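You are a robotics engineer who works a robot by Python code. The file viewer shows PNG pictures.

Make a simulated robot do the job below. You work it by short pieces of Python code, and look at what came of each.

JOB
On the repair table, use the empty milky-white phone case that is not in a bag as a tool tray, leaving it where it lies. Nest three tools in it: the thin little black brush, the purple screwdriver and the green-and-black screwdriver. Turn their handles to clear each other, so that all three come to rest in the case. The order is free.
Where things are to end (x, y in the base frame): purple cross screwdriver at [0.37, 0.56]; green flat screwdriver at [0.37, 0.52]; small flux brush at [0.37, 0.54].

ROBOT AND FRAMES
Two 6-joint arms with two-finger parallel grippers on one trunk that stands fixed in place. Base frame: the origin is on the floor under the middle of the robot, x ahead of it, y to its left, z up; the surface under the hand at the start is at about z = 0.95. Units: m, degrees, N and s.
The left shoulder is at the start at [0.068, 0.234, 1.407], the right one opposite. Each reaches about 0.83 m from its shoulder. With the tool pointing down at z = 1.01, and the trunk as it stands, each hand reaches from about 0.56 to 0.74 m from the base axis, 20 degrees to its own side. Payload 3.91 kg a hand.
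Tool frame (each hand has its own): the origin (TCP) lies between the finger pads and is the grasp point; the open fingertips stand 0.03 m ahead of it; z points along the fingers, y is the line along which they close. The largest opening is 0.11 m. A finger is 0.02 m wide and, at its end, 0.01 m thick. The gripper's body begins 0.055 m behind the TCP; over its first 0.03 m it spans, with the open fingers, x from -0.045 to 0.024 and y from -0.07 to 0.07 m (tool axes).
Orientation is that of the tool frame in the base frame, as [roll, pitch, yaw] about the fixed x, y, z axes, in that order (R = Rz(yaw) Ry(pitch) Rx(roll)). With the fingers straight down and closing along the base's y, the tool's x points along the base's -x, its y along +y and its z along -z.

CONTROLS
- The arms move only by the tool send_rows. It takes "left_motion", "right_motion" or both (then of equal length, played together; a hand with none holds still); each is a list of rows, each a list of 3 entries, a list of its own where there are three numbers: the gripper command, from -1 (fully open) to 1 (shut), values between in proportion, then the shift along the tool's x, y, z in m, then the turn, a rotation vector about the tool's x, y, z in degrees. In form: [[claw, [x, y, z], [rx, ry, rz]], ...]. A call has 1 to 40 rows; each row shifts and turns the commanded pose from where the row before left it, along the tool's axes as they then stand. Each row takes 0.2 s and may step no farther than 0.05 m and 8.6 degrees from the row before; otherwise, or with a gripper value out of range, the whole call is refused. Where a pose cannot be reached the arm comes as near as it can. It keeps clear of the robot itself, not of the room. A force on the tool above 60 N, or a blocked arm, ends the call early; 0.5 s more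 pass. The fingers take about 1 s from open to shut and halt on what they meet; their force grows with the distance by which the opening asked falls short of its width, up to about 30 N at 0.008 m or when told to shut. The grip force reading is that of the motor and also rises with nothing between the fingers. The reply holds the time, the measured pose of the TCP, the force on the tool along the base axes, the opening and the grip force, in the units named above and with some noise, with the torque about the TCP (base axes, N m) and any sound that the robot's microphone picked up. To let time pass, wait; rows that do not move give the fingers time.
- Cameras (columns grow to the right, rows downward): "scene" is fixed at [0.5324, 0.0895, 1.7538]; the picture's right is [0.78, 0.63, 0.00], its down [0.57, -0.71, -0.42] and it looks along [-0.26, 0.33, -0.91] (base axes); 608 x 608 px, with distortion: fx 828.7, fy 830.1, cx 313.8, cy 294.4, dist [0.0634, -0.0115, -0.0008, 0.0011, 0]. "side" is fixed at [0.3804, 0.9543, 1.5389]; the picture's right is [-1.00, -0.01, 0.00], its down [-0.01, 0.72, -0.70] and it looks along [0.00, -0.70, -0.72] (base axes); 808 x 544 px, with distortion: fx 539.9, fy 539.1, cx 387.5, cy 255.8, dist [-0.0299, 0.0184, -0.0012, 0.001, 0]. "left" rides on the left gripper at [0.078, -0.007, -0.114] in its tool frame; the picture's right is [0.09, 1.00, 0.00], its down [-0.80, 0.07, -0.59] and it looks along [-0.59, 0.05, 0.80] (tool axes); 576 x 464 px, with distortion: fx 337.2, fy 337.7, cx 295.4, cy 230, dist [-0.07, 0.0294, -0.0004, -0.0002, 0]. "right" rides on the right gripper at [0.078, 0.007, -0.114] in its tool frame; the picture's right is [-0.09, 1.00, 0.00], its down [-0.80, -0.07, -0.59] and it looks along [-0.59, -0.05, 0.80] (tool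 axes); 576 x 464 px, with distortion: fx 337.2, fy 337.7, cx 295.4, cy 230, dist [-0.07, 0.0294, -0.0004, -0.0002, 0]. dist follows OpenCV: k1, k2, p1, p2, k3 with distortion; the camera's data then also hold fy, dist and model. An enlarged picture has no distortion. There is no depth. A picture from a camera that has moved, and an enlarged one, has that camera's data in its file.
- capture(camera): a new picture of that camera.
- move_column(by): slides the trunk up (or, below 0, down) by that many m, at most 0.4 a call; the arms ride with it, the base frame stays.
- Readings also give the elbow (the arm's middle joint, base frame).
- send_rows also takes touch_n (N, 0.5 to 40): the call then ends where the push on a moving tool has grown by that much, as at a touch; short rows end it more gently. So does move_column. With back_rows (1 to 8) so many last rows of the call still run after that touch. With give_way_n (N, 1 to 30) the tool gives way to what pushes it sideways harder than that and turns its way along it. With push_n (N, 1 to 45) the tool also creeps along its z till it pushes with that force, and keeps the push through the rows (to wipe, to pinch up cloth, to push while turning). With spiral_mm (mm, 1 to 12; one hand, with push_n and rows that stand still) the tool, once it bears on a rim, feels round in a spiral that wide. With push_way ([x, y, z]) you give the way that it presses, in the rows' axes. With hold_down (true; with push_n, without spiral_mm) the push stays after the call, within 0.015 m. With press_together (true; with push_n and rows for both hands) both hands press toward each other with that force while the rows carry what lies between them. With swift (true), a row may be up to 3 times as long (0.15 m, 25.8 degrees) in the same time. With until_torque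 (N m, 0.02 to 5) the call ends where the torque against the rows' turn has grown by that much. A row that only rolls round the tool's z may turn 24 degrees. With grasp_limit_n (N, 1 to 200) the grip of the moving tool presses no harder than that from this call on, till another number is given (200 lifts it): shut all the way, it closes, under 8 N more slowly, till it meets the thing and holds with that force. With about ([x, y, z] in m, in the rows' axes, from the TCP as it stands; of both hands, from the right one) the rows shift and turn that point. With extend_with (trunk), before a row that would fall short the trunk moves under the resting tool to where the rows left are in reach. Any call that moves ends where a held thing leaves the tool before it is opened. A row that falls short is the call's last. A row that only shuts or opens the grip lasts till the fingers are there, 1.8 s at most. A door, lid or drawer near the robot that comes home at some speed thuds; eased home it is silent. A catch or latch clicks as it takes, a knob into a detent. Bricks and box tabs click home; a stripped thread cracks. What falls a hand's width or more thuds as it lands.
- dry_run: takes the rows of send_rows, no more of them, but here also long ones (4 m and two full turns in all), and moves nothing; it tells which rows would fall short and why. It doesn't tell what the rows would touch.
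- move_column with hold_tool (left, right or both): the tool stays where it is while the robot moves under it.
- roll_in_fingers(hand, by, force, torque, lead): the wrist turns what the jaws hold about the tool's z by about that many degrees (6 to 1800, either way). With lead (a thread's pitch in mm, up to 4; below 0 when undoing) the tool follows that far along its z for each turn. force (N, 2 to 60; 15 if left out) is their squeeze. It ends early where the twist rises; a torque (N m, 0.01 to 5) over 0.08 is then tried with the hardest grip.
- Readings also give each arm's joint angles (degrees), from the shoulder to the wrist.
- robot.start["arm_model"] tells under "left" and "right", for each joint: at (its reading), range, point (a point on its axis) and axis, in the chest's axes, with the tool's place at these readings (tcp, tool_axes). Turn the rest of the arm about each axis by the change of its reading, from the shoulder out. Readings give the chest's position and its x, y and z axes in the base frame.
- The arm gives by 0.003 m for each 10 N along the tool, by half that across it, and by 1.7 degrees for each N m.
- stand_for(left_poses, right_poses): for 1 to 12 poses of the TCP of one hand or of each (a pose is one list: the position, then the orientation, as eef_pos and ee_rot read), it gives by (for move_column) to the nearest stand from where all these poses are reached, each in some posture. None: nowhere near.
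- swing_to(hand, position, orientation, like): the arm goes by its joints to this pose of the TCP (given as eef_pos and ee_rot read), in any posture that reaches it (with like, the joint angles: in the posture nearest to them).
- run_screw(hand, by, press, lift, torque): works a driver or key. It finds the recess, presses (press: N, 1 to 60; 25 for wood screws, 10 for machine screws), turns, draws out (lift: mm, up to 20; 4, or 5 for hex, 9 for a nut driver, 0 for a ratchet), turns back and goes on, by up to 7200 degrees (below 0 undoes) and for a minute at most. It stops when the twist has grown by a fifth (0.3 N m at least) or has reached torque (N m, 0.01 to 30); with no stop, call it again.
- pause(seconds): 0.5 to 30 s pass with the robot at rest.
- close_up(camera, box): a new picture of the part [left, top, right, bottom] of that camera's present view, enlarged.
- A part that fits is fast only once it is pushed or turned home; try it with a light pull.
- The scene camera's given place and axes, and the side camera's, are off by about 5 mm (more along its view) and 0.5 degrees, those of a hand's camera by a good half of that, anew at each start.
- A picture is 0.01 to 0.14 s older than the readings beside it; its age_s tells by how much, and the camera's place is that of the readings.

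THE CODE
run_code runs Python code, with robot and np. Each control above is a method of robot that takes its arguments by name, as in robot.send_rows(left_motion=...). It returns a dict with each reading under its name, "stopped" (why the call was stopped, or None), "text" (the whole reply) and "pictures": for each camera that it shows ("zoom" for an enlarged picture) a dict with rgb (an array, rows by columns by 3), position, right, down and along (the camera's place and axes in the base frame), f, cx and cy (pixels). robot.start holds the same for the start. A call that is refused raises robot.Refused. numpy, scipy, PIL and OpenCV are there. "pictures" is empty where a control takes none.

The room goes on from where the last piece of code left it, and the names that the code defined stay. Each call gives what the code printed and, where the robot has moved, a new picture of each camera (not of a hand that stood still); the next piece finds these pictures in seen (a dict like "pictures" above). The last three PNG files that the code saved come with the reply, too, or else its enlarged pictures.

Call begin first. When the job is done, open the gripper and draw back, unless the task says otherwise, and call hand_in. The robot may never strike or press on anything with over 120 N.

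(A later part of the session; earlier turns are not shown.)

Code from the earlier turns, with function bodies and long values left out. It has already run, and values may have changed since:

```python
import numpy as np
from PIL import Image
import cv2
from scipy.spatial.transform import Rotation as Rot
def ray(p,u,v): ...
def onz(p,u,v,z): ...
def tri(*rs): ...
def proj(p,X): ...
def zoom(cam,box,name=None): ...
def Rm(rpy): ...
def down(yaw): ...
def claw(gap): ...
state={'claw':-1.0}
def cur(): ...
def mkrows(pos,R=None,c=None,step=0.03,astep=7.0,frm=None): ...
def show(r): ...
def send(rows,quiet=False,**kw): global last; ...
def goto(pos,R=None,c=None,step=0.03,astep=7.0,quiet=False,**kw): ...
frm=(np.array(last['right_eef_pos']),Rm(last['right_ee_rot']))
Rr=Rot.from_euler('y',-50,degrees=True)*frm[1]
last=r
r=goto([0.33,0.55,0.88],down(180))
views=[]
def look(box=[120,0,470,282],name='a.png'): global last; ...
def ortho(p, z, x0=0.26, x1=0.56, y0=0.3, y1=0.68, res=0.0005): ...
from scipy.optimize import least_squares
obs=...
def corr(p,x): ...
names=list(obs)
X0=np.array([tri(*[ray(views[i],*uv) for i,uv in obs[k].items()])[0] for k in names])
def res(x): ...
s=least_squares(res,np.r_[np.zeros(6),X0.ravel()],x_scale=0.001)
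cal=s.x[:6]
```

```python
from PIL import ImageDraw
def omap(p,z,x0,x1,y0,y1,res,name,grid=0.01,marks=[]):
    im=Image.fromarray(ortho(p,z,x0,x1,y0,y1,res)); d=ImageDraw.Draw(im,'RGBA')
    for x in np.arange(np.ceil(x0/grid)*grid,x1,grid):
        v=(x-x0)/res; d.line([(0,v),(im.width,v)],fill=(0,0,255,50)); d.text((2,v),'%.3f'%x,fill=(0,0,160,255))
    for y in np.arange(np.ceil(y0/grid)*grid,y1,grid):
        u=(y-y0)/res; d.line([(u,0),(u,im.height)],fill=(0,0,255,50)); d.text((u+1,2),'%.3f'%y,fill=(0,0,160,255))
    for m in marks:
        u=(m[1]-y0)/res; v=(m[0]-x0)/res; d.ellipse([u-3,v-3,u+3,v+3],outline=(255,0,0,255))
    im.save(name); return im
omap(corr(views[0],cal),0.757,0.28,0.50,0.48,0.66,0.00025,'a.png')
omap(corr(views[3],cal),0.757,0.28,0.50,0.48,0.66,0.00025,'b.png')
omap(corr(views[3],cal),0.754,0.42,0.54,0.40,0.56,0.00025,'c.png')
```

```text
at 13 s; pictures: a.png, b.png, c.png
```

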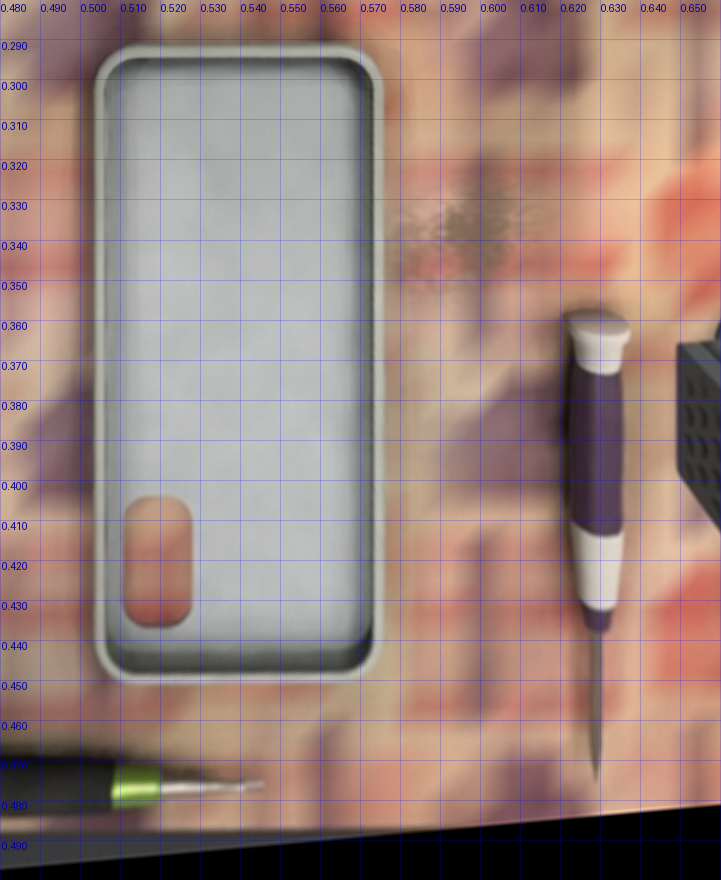

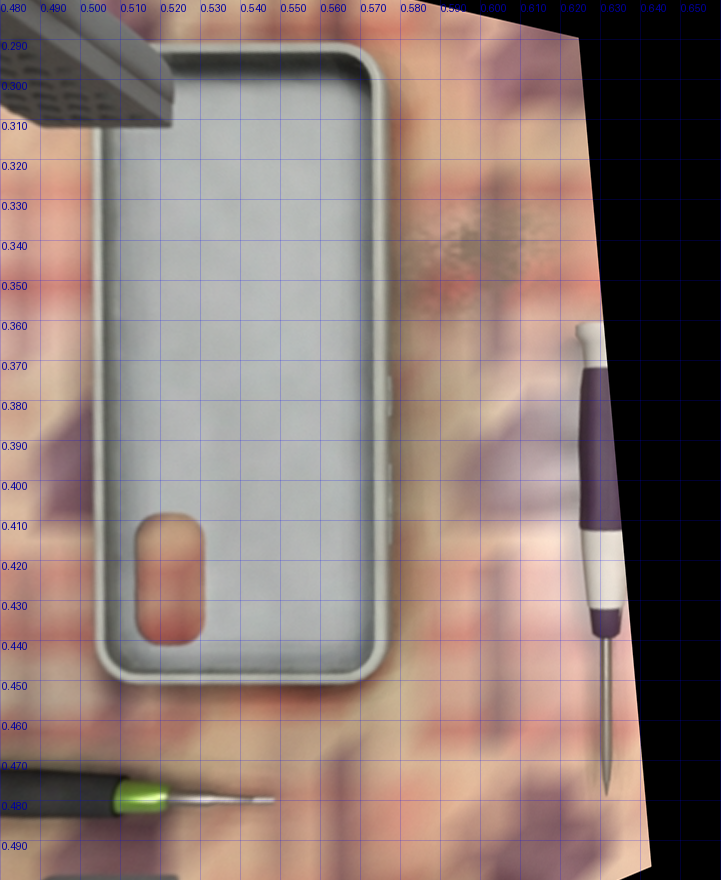

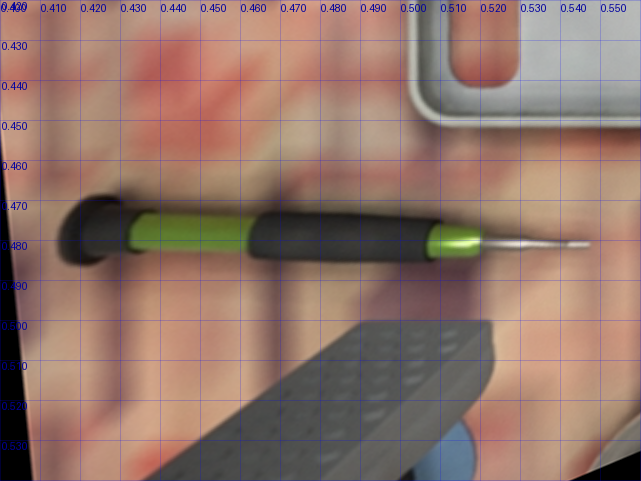

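```python
goto([0.40,0.47,0.86],down(90),c=claw(0.02)); r=robot.pause(seconds=0.8); last=r; show(r)
P=robot.capture(camera='side')['pictures']['side']
u,v=proj(P,np.array(r['left_eef_pos']))
print(u,v)
Z=zoom('side',[u-60,v-40,u+60,v+40],'a.png')
Z2=zoom('left',[220,120,380,280],'b.png')
P=robot.capture(camera='scene')['pictures']['scene']
u,v=proj(P,np.array(r['left_eef_pos']))
Z3=zoom('scene',[u-50,v-50,u+50,v+50],'c.png')
```

```text
t 14.6 pos [0.3992, 0.4701, 0.8614] rot [179.6, -0.3, 90.0] F [-0.4, 0.2, -0.4] gap 0.0199 ff 0.1 stopped None
t 15.4 pos [0.3994, 0.4703, 0.8599] rot [179.6, -0.2, 89.9] F [0.3, -0.2, 0.5] gap 0.0199 ff 0.1 stopped None
377.2677372423454 338.0758397787374
at 15 s; pictures: scene, left, side, a.png, b.png, c.png
```

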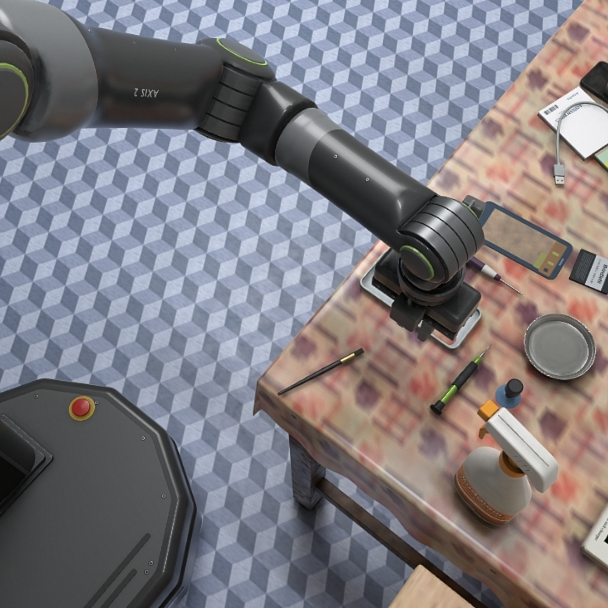

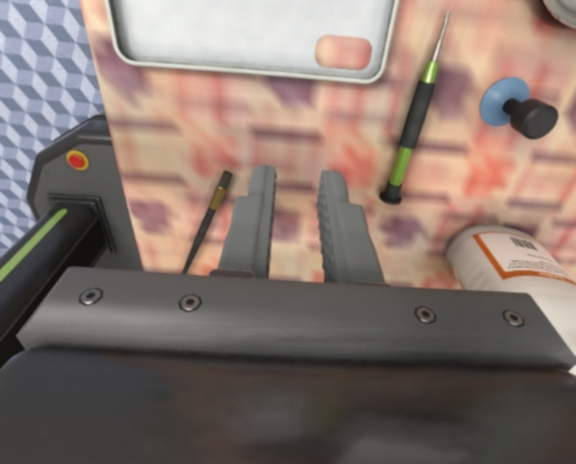

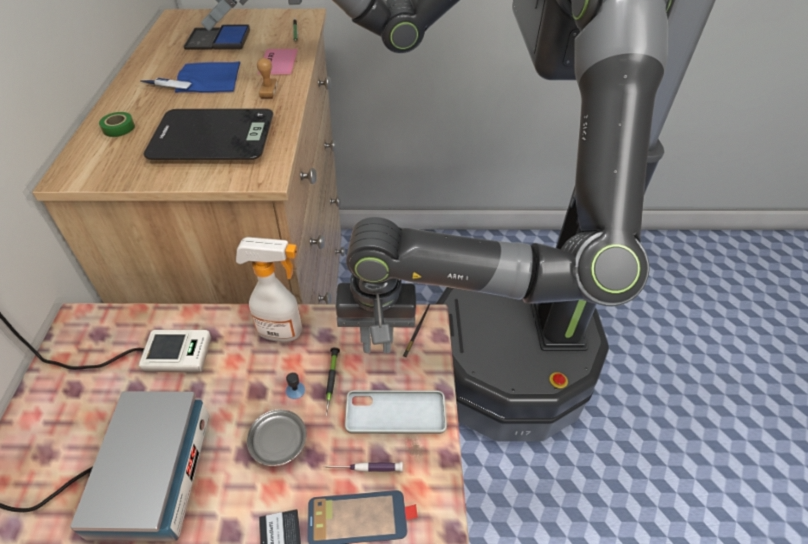

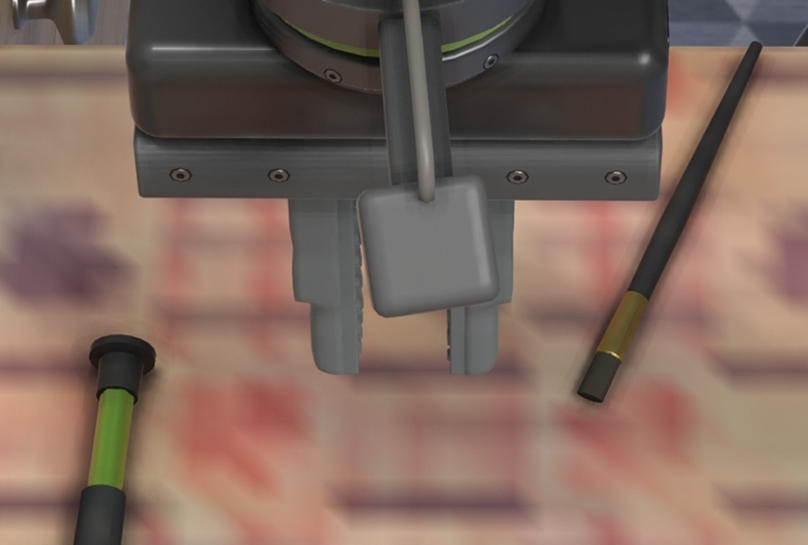

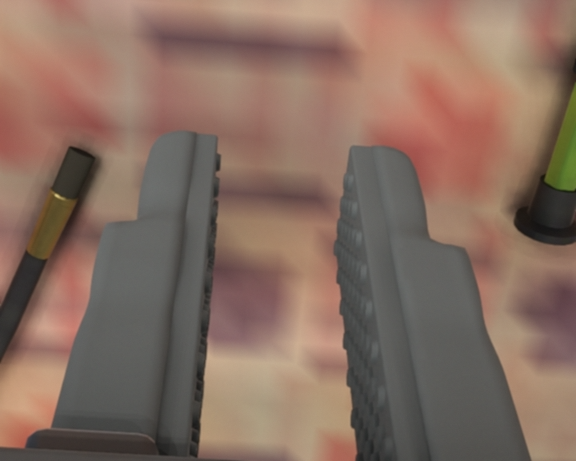

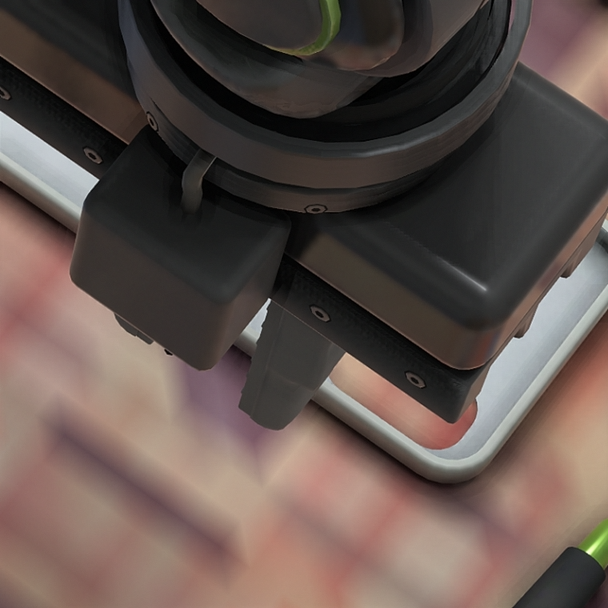

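```python
look(box=[120,0,470,282],name='a.png')
goto([0.40,0.46,0.79],down(90))
r=robot.pause(seconds=0.5); last=r; show(r)
r=send([[state['claw'],[0,0,0.001],[0,0,0]]]*20,touch_n=2.0)
print(r['text'])
r=robot.pause(seconds=0.6); last=r; show(r)
for i in range(3):
    send([[state['claw'],[0,0,-0.0007],[0,0,0]]]+[[state['claw'],[0,0,0],[0,0,0]]]*4)
```

```text
view 4 (461, 576, 3) [0.392  0.548  0.9744] [0.3994 0.4703 0.8599] [179.6, -0.2, 89.9]
t 17.0 pos [0.3992, 0.4613, 0.789] rot [179.9, 0.0, 90.0] F [0.4, -0.2, 0.5] gap 0.0199 ff 0.0 stopped None
t 17.5 pos [0.3998, 0.4605, 0.7903] rot [179.9, 0.0, 90.0] F [0.3, -0.1, 0.9] gap 0.0199 ff 0.0 stopped None
t 20.5 pos [0.3996, 0.4595, 0.7788] rot [179.9, 0.0, 90.0] F [0.0, -0.4, 0.0] gap 0.02 ff 0.1 stopped stopped in row 12 (left hand): the force on the tool changed by as much as was asked; the commanded pose now lies on the row's line, as far along as the tool got
t: 20.5
left_eef_pos: [0.3996, 0.4595, 0.7788]
left_ee_rot: [179.9, 0.0, 90.0]
left_force: [0.0, -0.4, 0.0]
left_wrist_torque: [0.0, 0.02, -0.02]
left_finger_gap: 0.02
left_finger_force: 0.1
left_joint angles: [1.2, 35.4, 0.0, 86.4, 35.3, -87.9, -91.9]
left_elbow: [0.1096, 0.436, 0.999]
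right_eef_pos: [0.7179, -0.1514, 1.1214]
right_ee_rot: [179.9, 49.8, 179.7]
right_force: [-0.2, 0.4, -0.1]
right_wrist_torque: [-0.01, -0.01, -0.02]
right_finger_gap: 0.1099
right_finger_force: 0.0
right_joint angles: [46.8, 0.7, 0.0, 89.6, -4.5, -85.5, 10.6]
right_elbow: [0.3534, -0.2074, 1.0555]
left joints allow a turn about the tool's z of: [80.0, -260.0]
trunk travel left (down, up): [-0.778, 0.162]
chest position: [0.0049, 0.0015, 1.2821]
chest axes: [[1.0, 0.0, -0.0038], [0.0, 1.0, -0.0014], [0.0038, 0.0014, 1.0]]
stopped in row 12 (left hand): the force on the tool changed by as much as was asked; the commanded pose now lies on the row's line, as far along as the tool got
t 21.1 pos [0.3996, 0.4595, 0.7788] rot [179.9, 0.0, 90.0] F [-0.1, -1.1, 0.8] gap 0.02 ff 0.6 stopped None
t 22.1 pos [0.3991, 0.4603, 0.7804] rot [179.9, 0.0, 90.0] F [0.1, -0.4, -0.6] gap 0.0199 ff 0.1 stopped None
t 23.2 pos [0.3991, 0.4602, 0.7804] rot [179.9, 0.0, 90.0] F [0.2, 0.5, -0.3] gap 0.0199 ff 0.0 stopped None
t 24.3 pos [0.4011, 0.4591, 0.7818] rot [179.9, 0.0, 90.0] F [-0.6, -0.5, -0.2] gap 0.0199 ff 0.0 stopped None
at 24 s; pictures: scene, left, side, a.png
```

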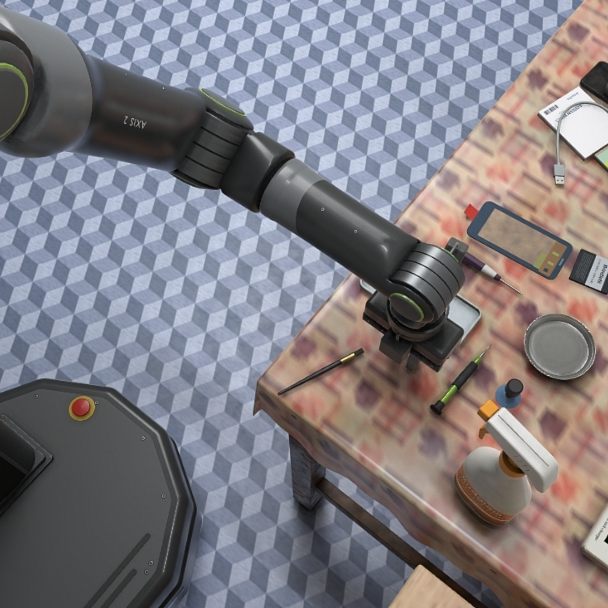

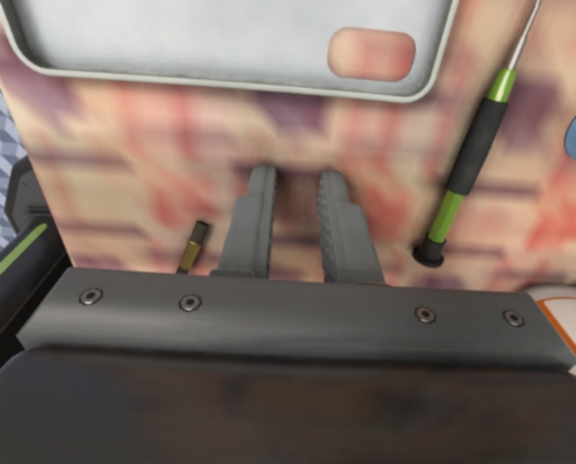

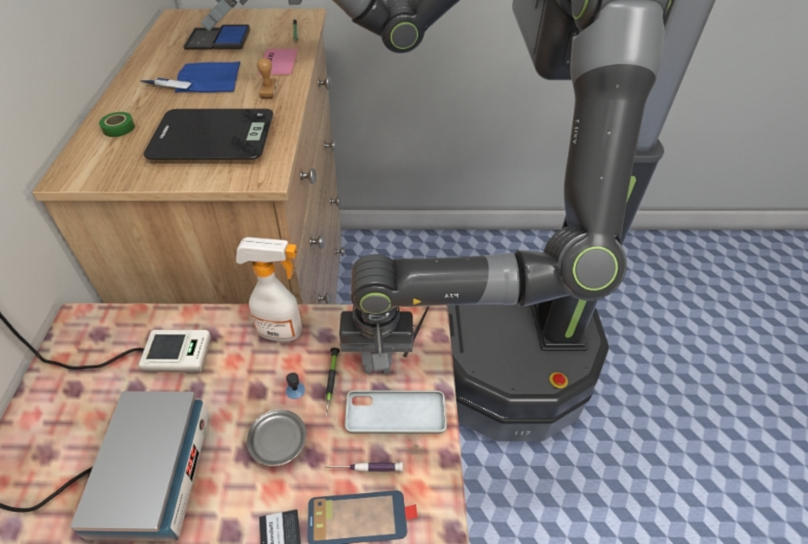

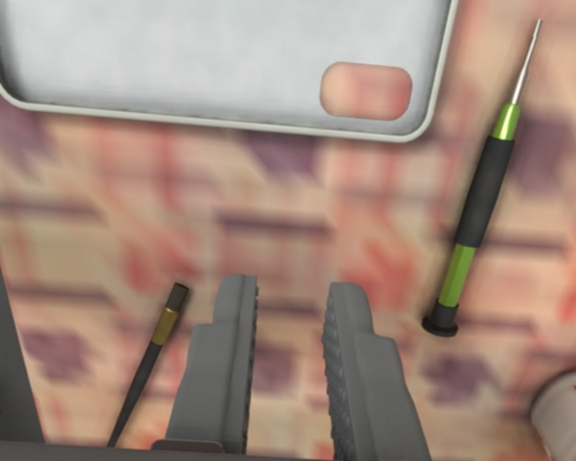

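```python
r=send([[state['claw'],[0,0,0.0007],[0,0,0]]]*14,touch_n=4.0)
r=robot.pause(seconds=0.6); last=r; show(r)
send([[state['claw'],[0,0,-0.005],[0,0,0]]]*4+[[state['claw'],[0,0,0],[0,0,0]]]*3)
look(name='a.png')
```

```text
t 26.2 pos [0.4003, 0.4595, 0.7791] rot [179.9, 0.0, 90.0] F [0.1, -0.8, 0.6] gap 0.0199 ff 0.1 stopped stopped in row 7 (left hand): the force on the tool changed by as much as was asked; the commanded pose now lies on the row's line, as far along as the tool got
t 26.9 pos [0.4003, 0.4595, 0.7791] rot [179.9, 0.0, 90.0] F [0.6, -1.1, 1.5] gap 0.0199 ff 0.1 stopped None
t 28.3 pos [0.3996, 0.4593, 0.7993] rot [179.9, 0.0, 90.0] F [-0.1, 1.0, 0.1] gap 0.0199 ff 0.1 stopped None
view 5 (461, 576, 3) [0.3928 0.5372 0.913 ] [0.3996 0.4593 0.7993] [179.9, 0.0, 90.0]
at 29 s; pictures: scene, left, side, a.png
```

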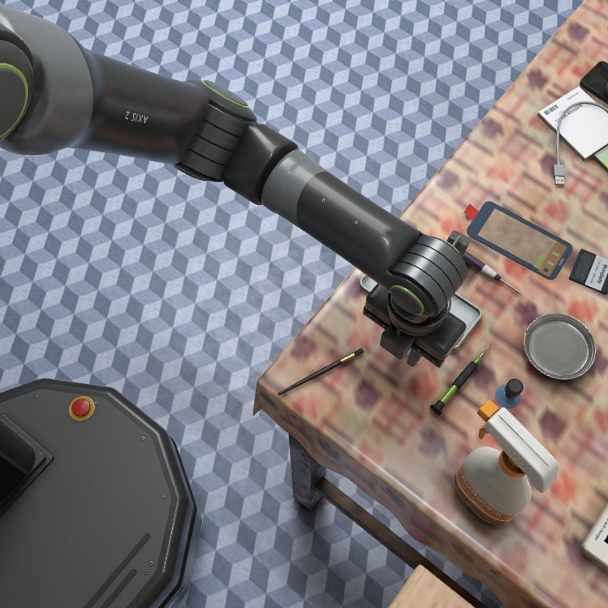

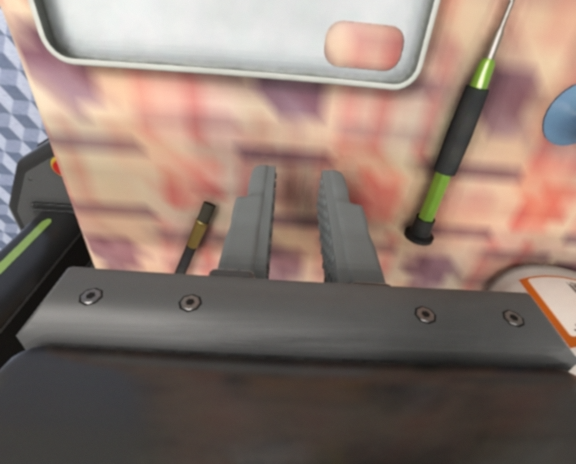

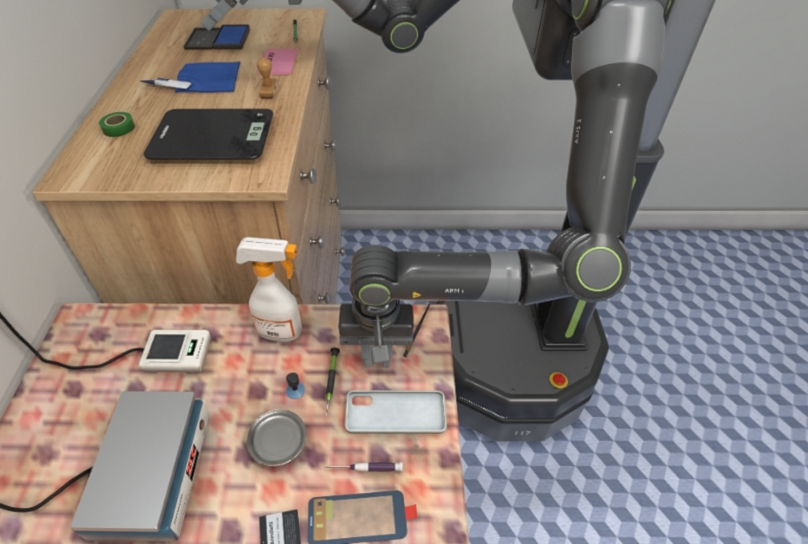

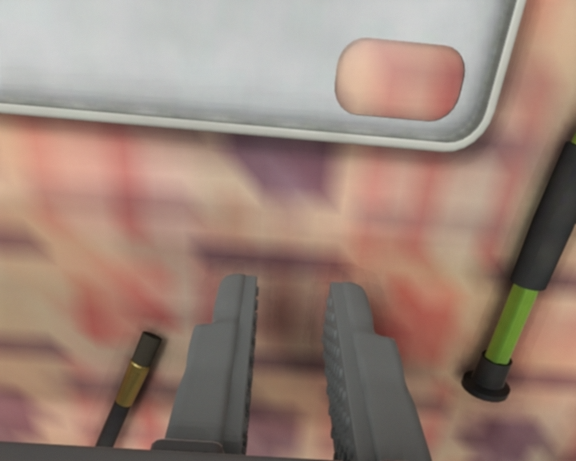

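```python
goto([0.42,0.50,0.85],down(90))
def path(*wps):
    rows=[];f=cur()
    for p,R in wps:
        rows+=mkrows(p,R,frm=f,step=0.045,astep=20); f=(np.array(p,float),R)
    return rows
for yaw in (10,5,0):
    print(yaw,robot.dry_run(left_motion=path(([0.37,0.524,0.82],down(yaw)),([0.37,0.524,0.782],down(yaw))))['text'])
for yaw in (350,360):
    print(yaw,robot.dry_run(left_motion=path(([0.37,0.524,0.85],down(220)),([0.37,0.524,0.82],down(yaw)),([0.37,0.524,0.782],down(yaw))))['text'])
am=robot.start['arm_model']['left']
def fk(q,chest):
    R=Rot.identity(); t=np.zeros(3)
    for i in range(7):
        ax=np.array(am['axis'][i]); 
        if np.linalg.norm(ax)<.5: continue
        Ri=Rot.from_rotvec(ax/np.linalg.norm(ax)*np.radians(q[i]-am['at'][i])); pt=np.array(am['point'][i])
        t=t+R.apply(pt-Ri.apply(pt)); R=R*Ri
    return R.apply(am['tcp'])+t+chest, R*Rot.from_matrix(np.array(am['tool_axes']).T)
def ik(p,R,chest,q0):
    def f(x):
        q=np.insert(x,2,0); a,b=fk(q,chest); return np.r_[(a-p)*10,(b.inv()*R).as_rotvec()]
    s=least_squares(f,np.delete(q0,2)); return np.insert(s.x,2,0).round(1),round(s.cost,5)
q0=np.array(last['left_joint angles']); print(q0)
for dz in (0.12,0.06,0,-0.06,-0.1):
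    ch=np.array(last['chest position'])+[0,0,dz]
    print(dz,ik(np.array([0.37,0.524,0.782]),down(10),ch,q0),ik(np.array([0.37,0.524,0.83]),down(10),ch,q0))
```

```text
t 29.9 pos [0.4198, 0.4997, 0.8519] rot [179.9, 0.0, 90.0] F [0.7, 1.3, -0.1] gap 0.0199 ff 0.1 stopped None
10 left hand would fall short: row 6 (row 6: joint 6 at its end (1 is at the shoulder); short by 0.035 m and 0.0 degrees; another posture of the arm reaches the last pose; with extend_with the robot looks for a place from which the rows are in reach)
5 left hand would fall short: row 5, 6 (row 5: joint 6 at its end (1 is at the shoulder); short by 0.004 m and 5.0 degrees; another posture of the arm reaches the last pose; with extend_with the robot looks for a place from which the rows are in reach)
0 left hand would fall short: row 5, 6 (row 5: joint 6 at its end (1 is at the shoulder); short by 0.007 m and 9.0 degrees; another posture of the arm reaches the last pose; with extend_with the robot looks for a place from which the rows are in reach)
350 every row is in reach
360 left hand would fall short: row 15 (row 15: joint 6 at its end (1 is at the shoulder); short by 0.001 m and 5.0 degrees; another posture of the arm reaches the last pose; with extend_with the robot looks for a place from which the rows are in reach)
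[  4.5  45.7   0.   88.6  45.6 -93.1 -89.9]
0.12 (array([   6.1,   32.8,    0. ,   51.1,   37.2,  -63.8, -190.9]), np.float64(0.0)) (array([   1.7,   36.6,    0. ,   65.1,   39. ,  -72.1, -184.9]), np.float64(0.0))
0.06 (array([   0.9,   37.6,    0. ,   68. ,   39.7,  -73.8, -183.6]), np.float64(0.0)) (array([  -1.6,   42.2,    0. ,   78.2,   43.2,  -80. , -178.5]), np.float64(0.0))
0 (array([  -2. ,   43.5,    0. ,   80.4,   44.3,  -81.3, -177.2]), np.float64(0.0)) (array([  -3.4,   49.1,    0. ,   88.3,   49.4,  -85.7, -172.1]), np.float64(0.0))
-0.06 (array([  -3.7,   50.6,    0. ,   90. ,   50.8,  -86.6, -170.9]), np.float64(0.0)) (array([  -4.4,   57.3,    0. ,   96.2,   57.3,  -89.2, -165.9]), np.float64(0.0))
-0.1 (array([  -4.3,   56.1,    0. ,   95.2,   56.1,  -88.9, -166.7]), np.float64(0.0)) (array([  -4.7,   63.6,    0. ,  100.3,   63.5,  -90.2, -162. ]), np.float64(0.0))
at 30 s; pictures: scene, left, side
```

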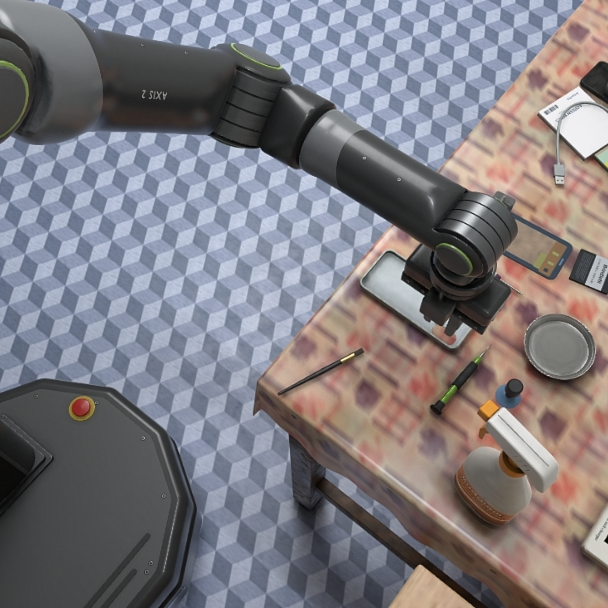

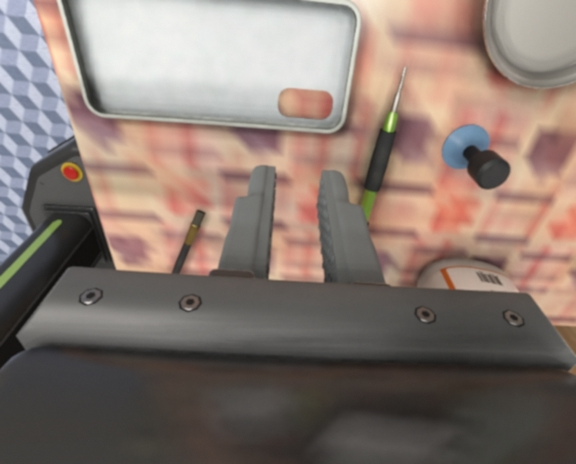

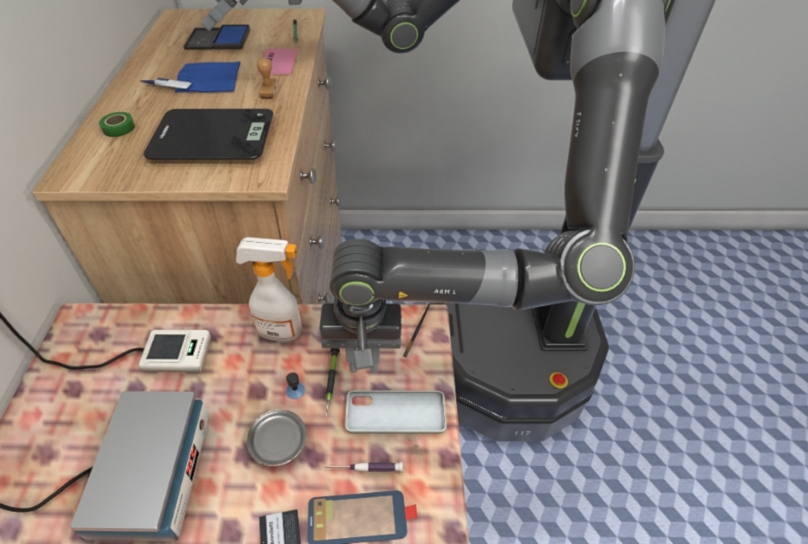

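```python
still=lambda n=3,c=None:[[state['claw'] if c is None else c,[0,0,0],[0,0,0]]]*n
def settle(pos,R,tol=0.0008,n=3):
    for i in range(n):
        p,Rc=cur()
        if np.linalg.norm(p-pos)<tol and (Rc.inv()*R).magnitude()<np.radians(0.3): break
        send(mkrows(pos,R)+still(3),quiet=True)
    show(last)
def mv(pos,R,c=None,step=0.03,astep=7.0):
    rows=mkrows(pos,R,c,step,astep); rows+=still(3,rows[-1][0])
    while rows:
        r=send(rows[:40],quiet=True); rows=rows[40:]
        if r['stopped']: show(r); return r
    show(r); return r
mv([0.40,0.60,0.85],down(180),c=claw(0.028))
mv([0.400,0.631,0.81],down(180))
p=look(box=[150,0,450,282],name='a.png')
t=p['tcp']
omap(corr(p,cal),0.7555,0.34,0.50,0.59,0.68,0.0002,'b.png',marks=[t])
```

```text
t 33.2 pos [0.4013, 0.5999, 0.8478] rot [179.8, -0.3, -179.7] F [-0.1, 0.2, -0.2] gap 0.0279 ff 0.1 stopped None
t 35.1 pos [0.3987, 0.6323, 0.8125] rot [-180.0, -0.1, 179.9] F [-0.6, -0.6, 0.2] gap 0.0279 ff 0.2 stopped None
view 6 (461, 576, 3) [0.3216 0.625  0.9253] [0.3987 0.6323 0.8125] [-180.0, -0.1, 179.9]
at 36 s; pictures: scene, left, side, a.png, b.png
```

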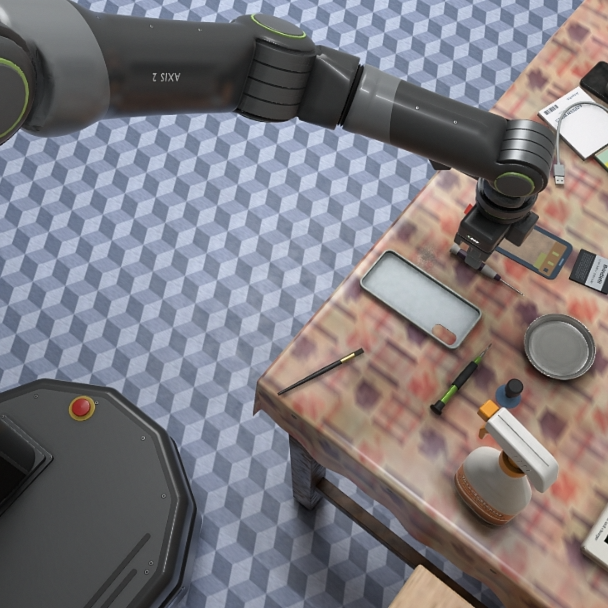

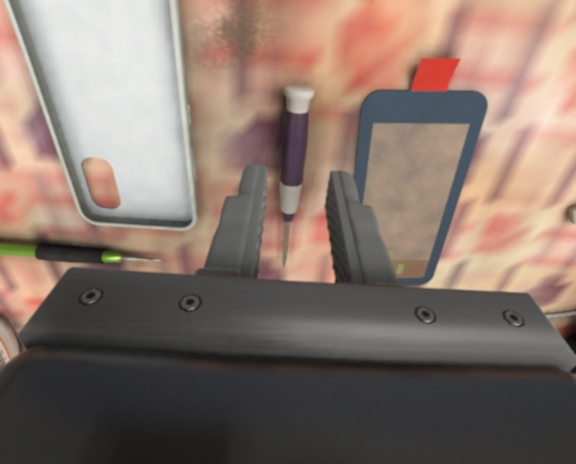

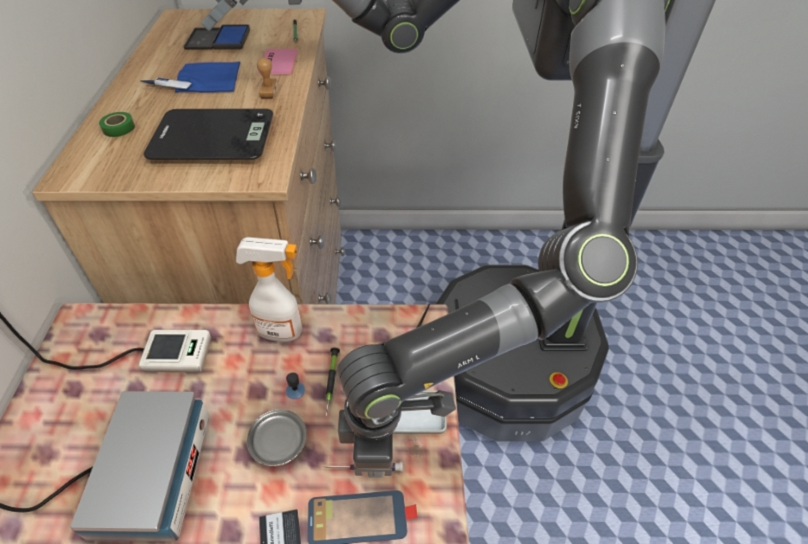

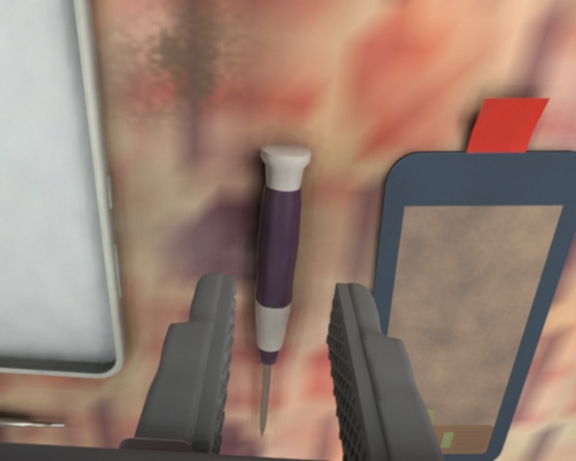

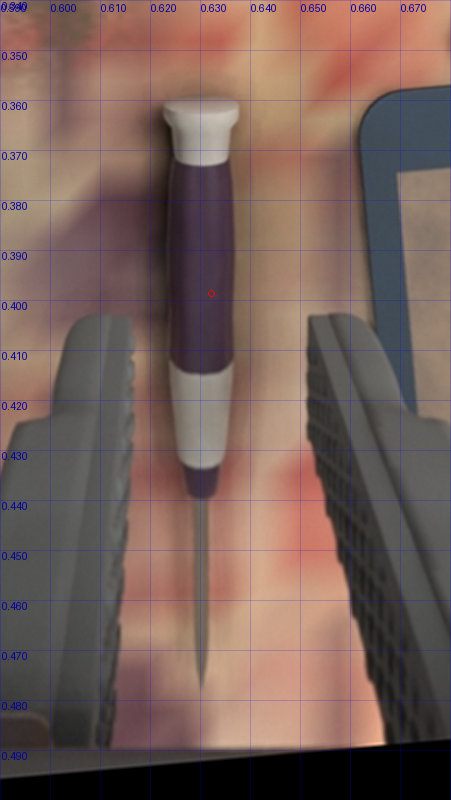

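```python
cmd=list(cur())
def sync():
    global last
    last=robot.pause(seconds=0.6); cmd[:]=cur()
def mv(pos,R=None,c=None,step=0.03,astep=7.0,ns=3,**kw):
    if R is None: R=cmd[1]
    rows=mkrows(pos,R,c,step,astep,frm=tuple(cmd)); rows+=still(ns,rows[-1][0])
    while rows:
        r=send(rows[:40],quiet=True,**kw); rows=rows[40:]
        if r['stopped']: show(r); sync(); show(last); return r
    cmd[:]=[np.array(pos,float),R]
    show(r); return r
sync()
mv([0.398,0.6302,0.795],down(180),c=claw(0.026),step=0.01)
mv([0.398,0.6302,0.7812],down(180),step=0.003,touch_n=4)
p=look(box=[200,40,400,240],name='a.png')
```

```text
t 37.7 pos [0.3978, 0.6285, 0.7942] rot [179.9, 0.0, 179.9] F [0.6, -0.9, -0.4] gap 0.0259 ff 0.2 stopped None
t 39.5 pos [0.3993, 0.6299, 0.7804] rot [179.9, 0.0, 179.9] F [0.7, -1.0, 1.2] gap 0.0259 ff 0.0 stopped None
view 7 (461, 576, 3) [0.3207 0.6228 0.894 ] [0.3992 0.6298 0.7804] [179.9, 0.0, 179.9]
at 40 s; pictures: scene, left, side, a.png
```

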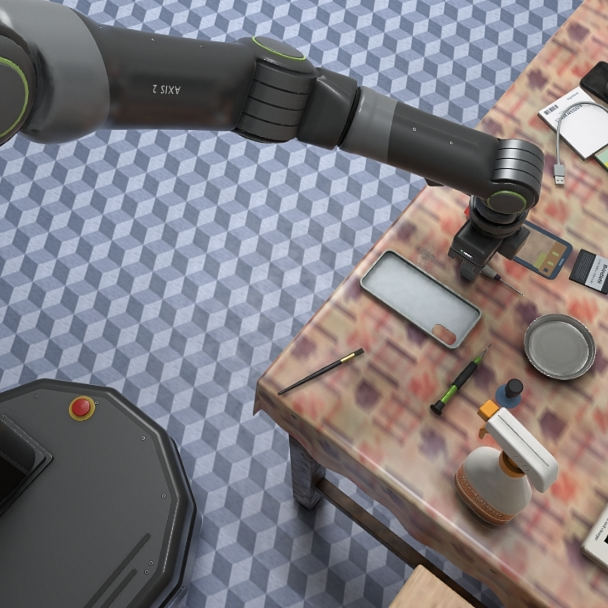

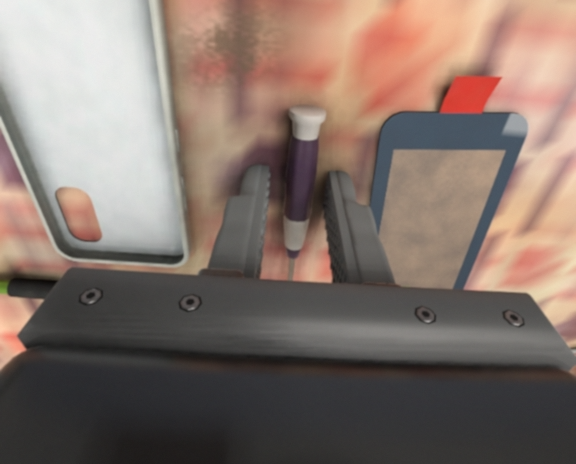

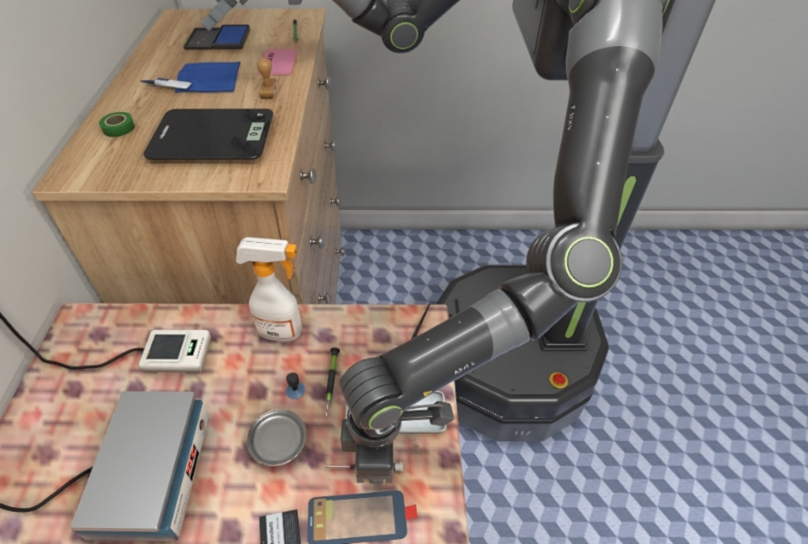

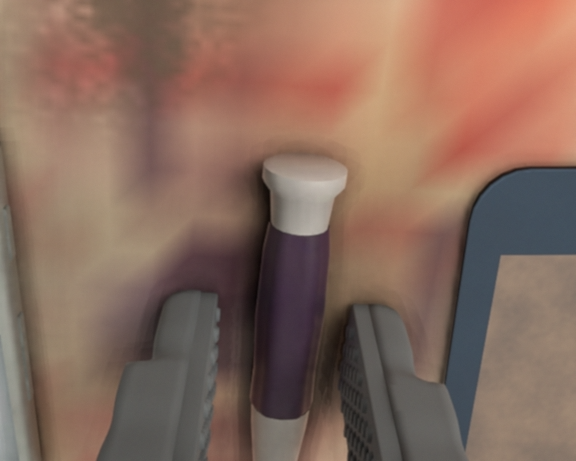

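```python
r=send(still(1,1.0)+still(3,1.0),grasp_limit_n=10)
zg_p=r['left_eef_pos'][2]
mv([0.398,0.6302,0.82],step=0.008)
p=look(box=[200,40,400,240],name='a.png')
```

```text
t 42.2 pos [0.3996, 0.6294, 0.7801] rot [-180.0, -0.1, 179.8] F [0.8, -0.2, 1.0] gap 0.0126 ff 7.6 stopped None
t 43.9 pos [0.3974, 0.6302, 0.8195] rot [-179.9, -0.1, 179.8] F [0.1, 0.2, -0.4] gap 0.0126 ff 8.0 stopped None
view 8 (461, 576, 3) [0.3214 0.6228 0.9329] [0.3974 0.6302 0.8195] [-180.0, -0.1, 179.8]
at 44 s; pictures: scene, left, side, a.png
```

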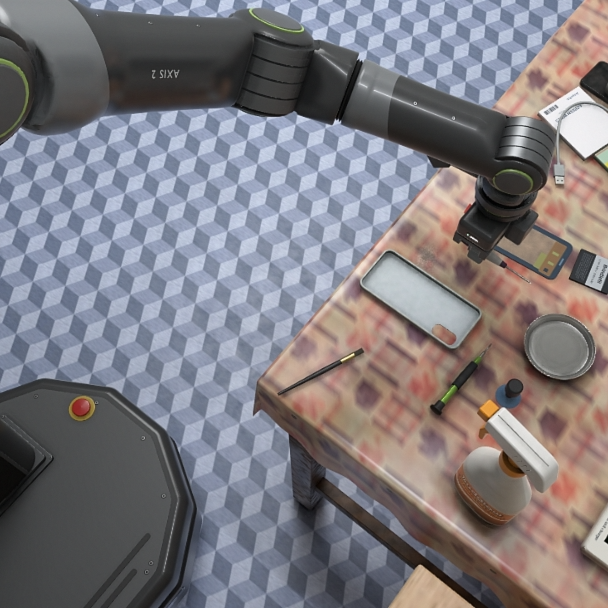

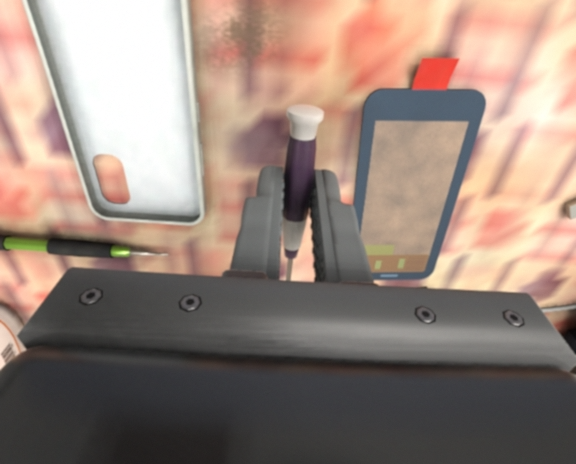

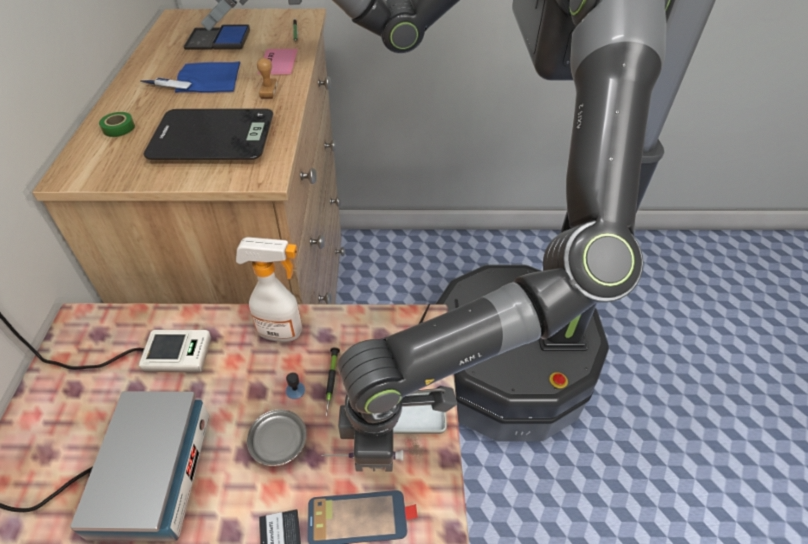

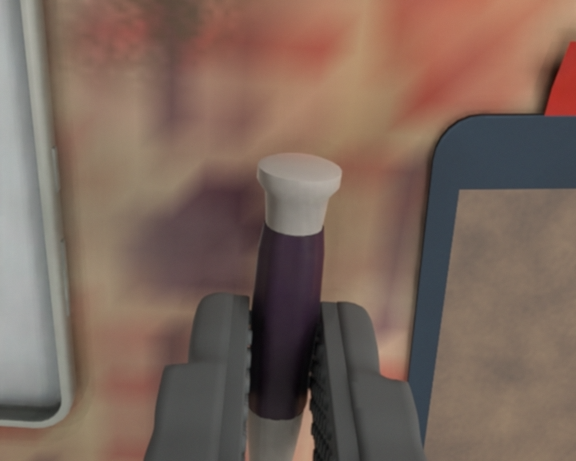

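```python
mv([0.353,0.5555,0.82],step=0.02)
mv([0.353,0.5555,0.795],step=0.008)
p=look(box=[150,0,450,282],name='a.png')
t=p['tcp']
omap(corr(p,cal),0.758,0.28,0.46,0.49,0.60,0.0002,'b.png',marks=[t,t+[0,0.0163,0],t-[0,0.0163,0]])
```

```text
t 46.1 pos [0.3534, 0.5543, 0.8198] rot [-180.0, -0.1, 179.8] F [0.0, -0.3, -0.7] gap 0.0126 ff 8.0 stopped None
t 47.6 pos [0.3523, 0.5537, 0.7944] rot [-179.9, -0.1, 179.8] F [0.0, 0.3, -0.8] gap 0.0126 ff 8.6 stopped None
view 9 (461, 576, 3) [0.2742 0.5497 0.9081] [0.3523 0.5538 0.7944] [-180.0, -0.1, 179.8]
at 48 s; pictures: scene, left, side, a.png, b.png
```

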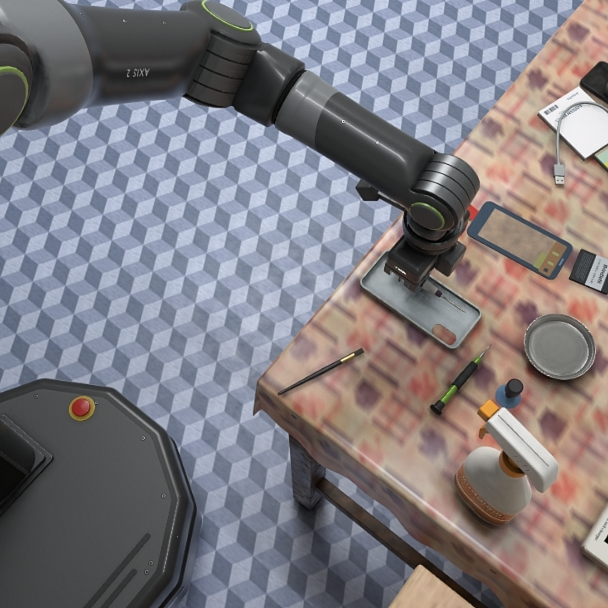

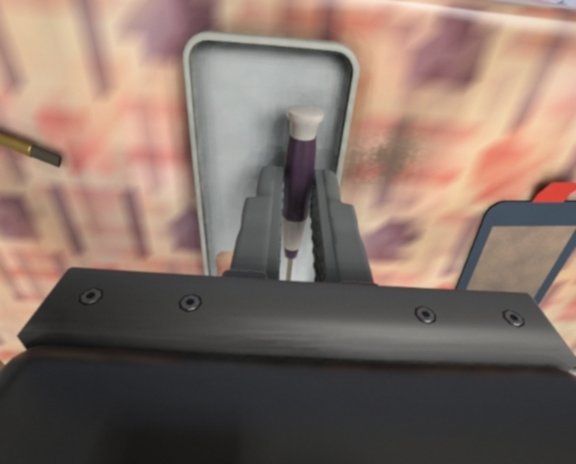

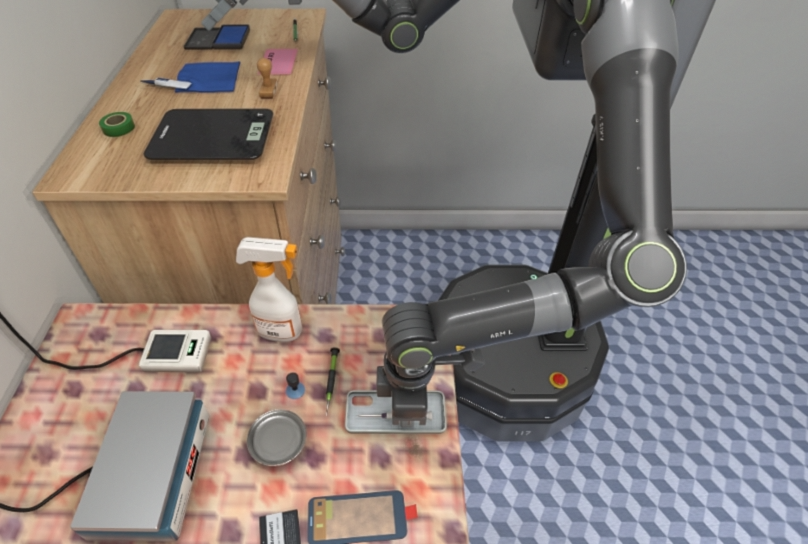

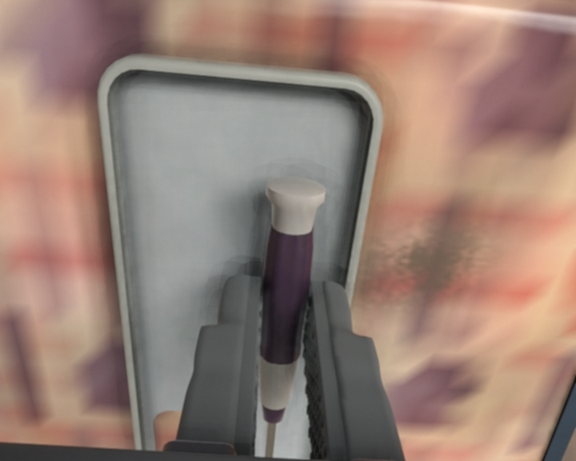

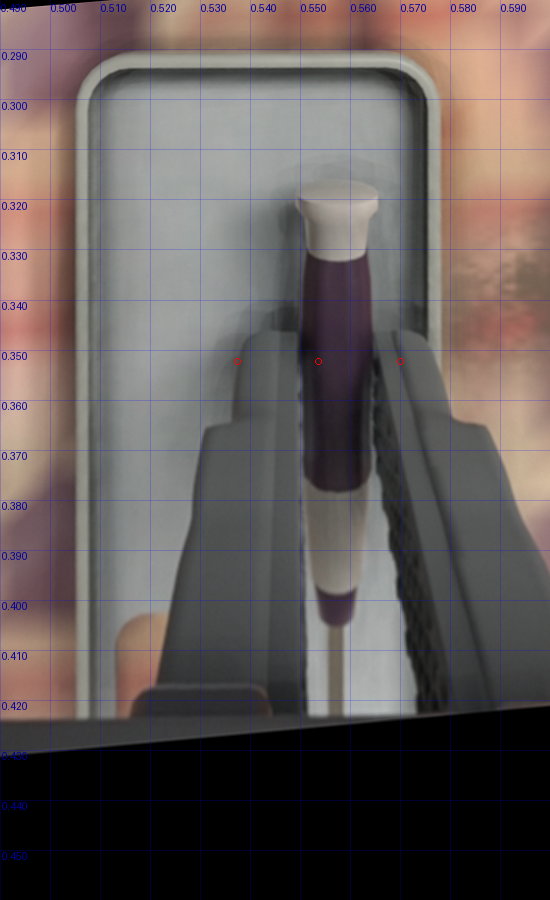

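```python
def campose(p):
    q=dict(p); R=Rm(p['rot'])
    q['position']=p['tcp']+R.apply([0.078,-0.007,-0.114])
    q['right'],q['down'],q['along']=[R.apply(a) for a in camaxes]
    return q
A=np.mean([[Rm(v['rot']).inv().apply(v[k]) for k in ('right','down','along')] for v in views],0)
U,_,Vt=np.linalg.svd(A); camaxes=U@Vt
for v in views: print(Rm(v['rot']).inv().apply(v['position']-v['tcp']))
mv([0.353,0.5555,0.786],step=0.003,touch_n=2.5)
mv([0.353,0.5555,0.7795],step=0.0006,touch_n=2.0)
p=look(box=[200,40,400,240],name='a.png')
```

```text
[ 0.077  -0.0082 -0.1121]
[ 0.078  -0.0074 -0.1137]
[ 0.0775 -0.0068 -0.1132]
[ 0.0783 -0.0064 -0.1147]
[ 0.0781 -0.0067 -0.1143]
[ 0.0779 -0.0066 -0.1137]
[ 0.0773 -0.0074 -0.1127]
[ 0.0785 -0.0069 -0.1136]
[ 0.0762 -0.0077 -0.1133]
[ 0.0783 -0.0044 -0.1136]
t 49.7 pos [0.3522, 0.5541, 0.7853] rot [-180.0, -0.1, 179.8] F [-0.6, 0.0, -0.2] gap 0.0126 ff 7.5 stopped None
t 52.1 pos [0.3524, 0.5542, 0.7809] rot [-180.0, -0.1, 179.8] F [-0.9, 0.5, -0.3] gap 0.0126 ff 8.1 stopped stopped in row 10 (left hand): the force on the tool changed by as much as was asked; the commanded pose now lies on the row's line, as far along as the tool got
t 52.8 pos [0.3522, 0.5542, 0.7809] rot [-180.0, -0.1, 179.8] F [-0.3, -0.1, -0.2] gap 0.0126 ff 7.7 stopped None
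view 10 (461, 576, 3) [0.2763 0.5493 0.8966] [0.3522 0.5542 0.781 ] [-180.0, -0.1, 179.8]
at 53 s; pictures: scene, left, side, a.png
```

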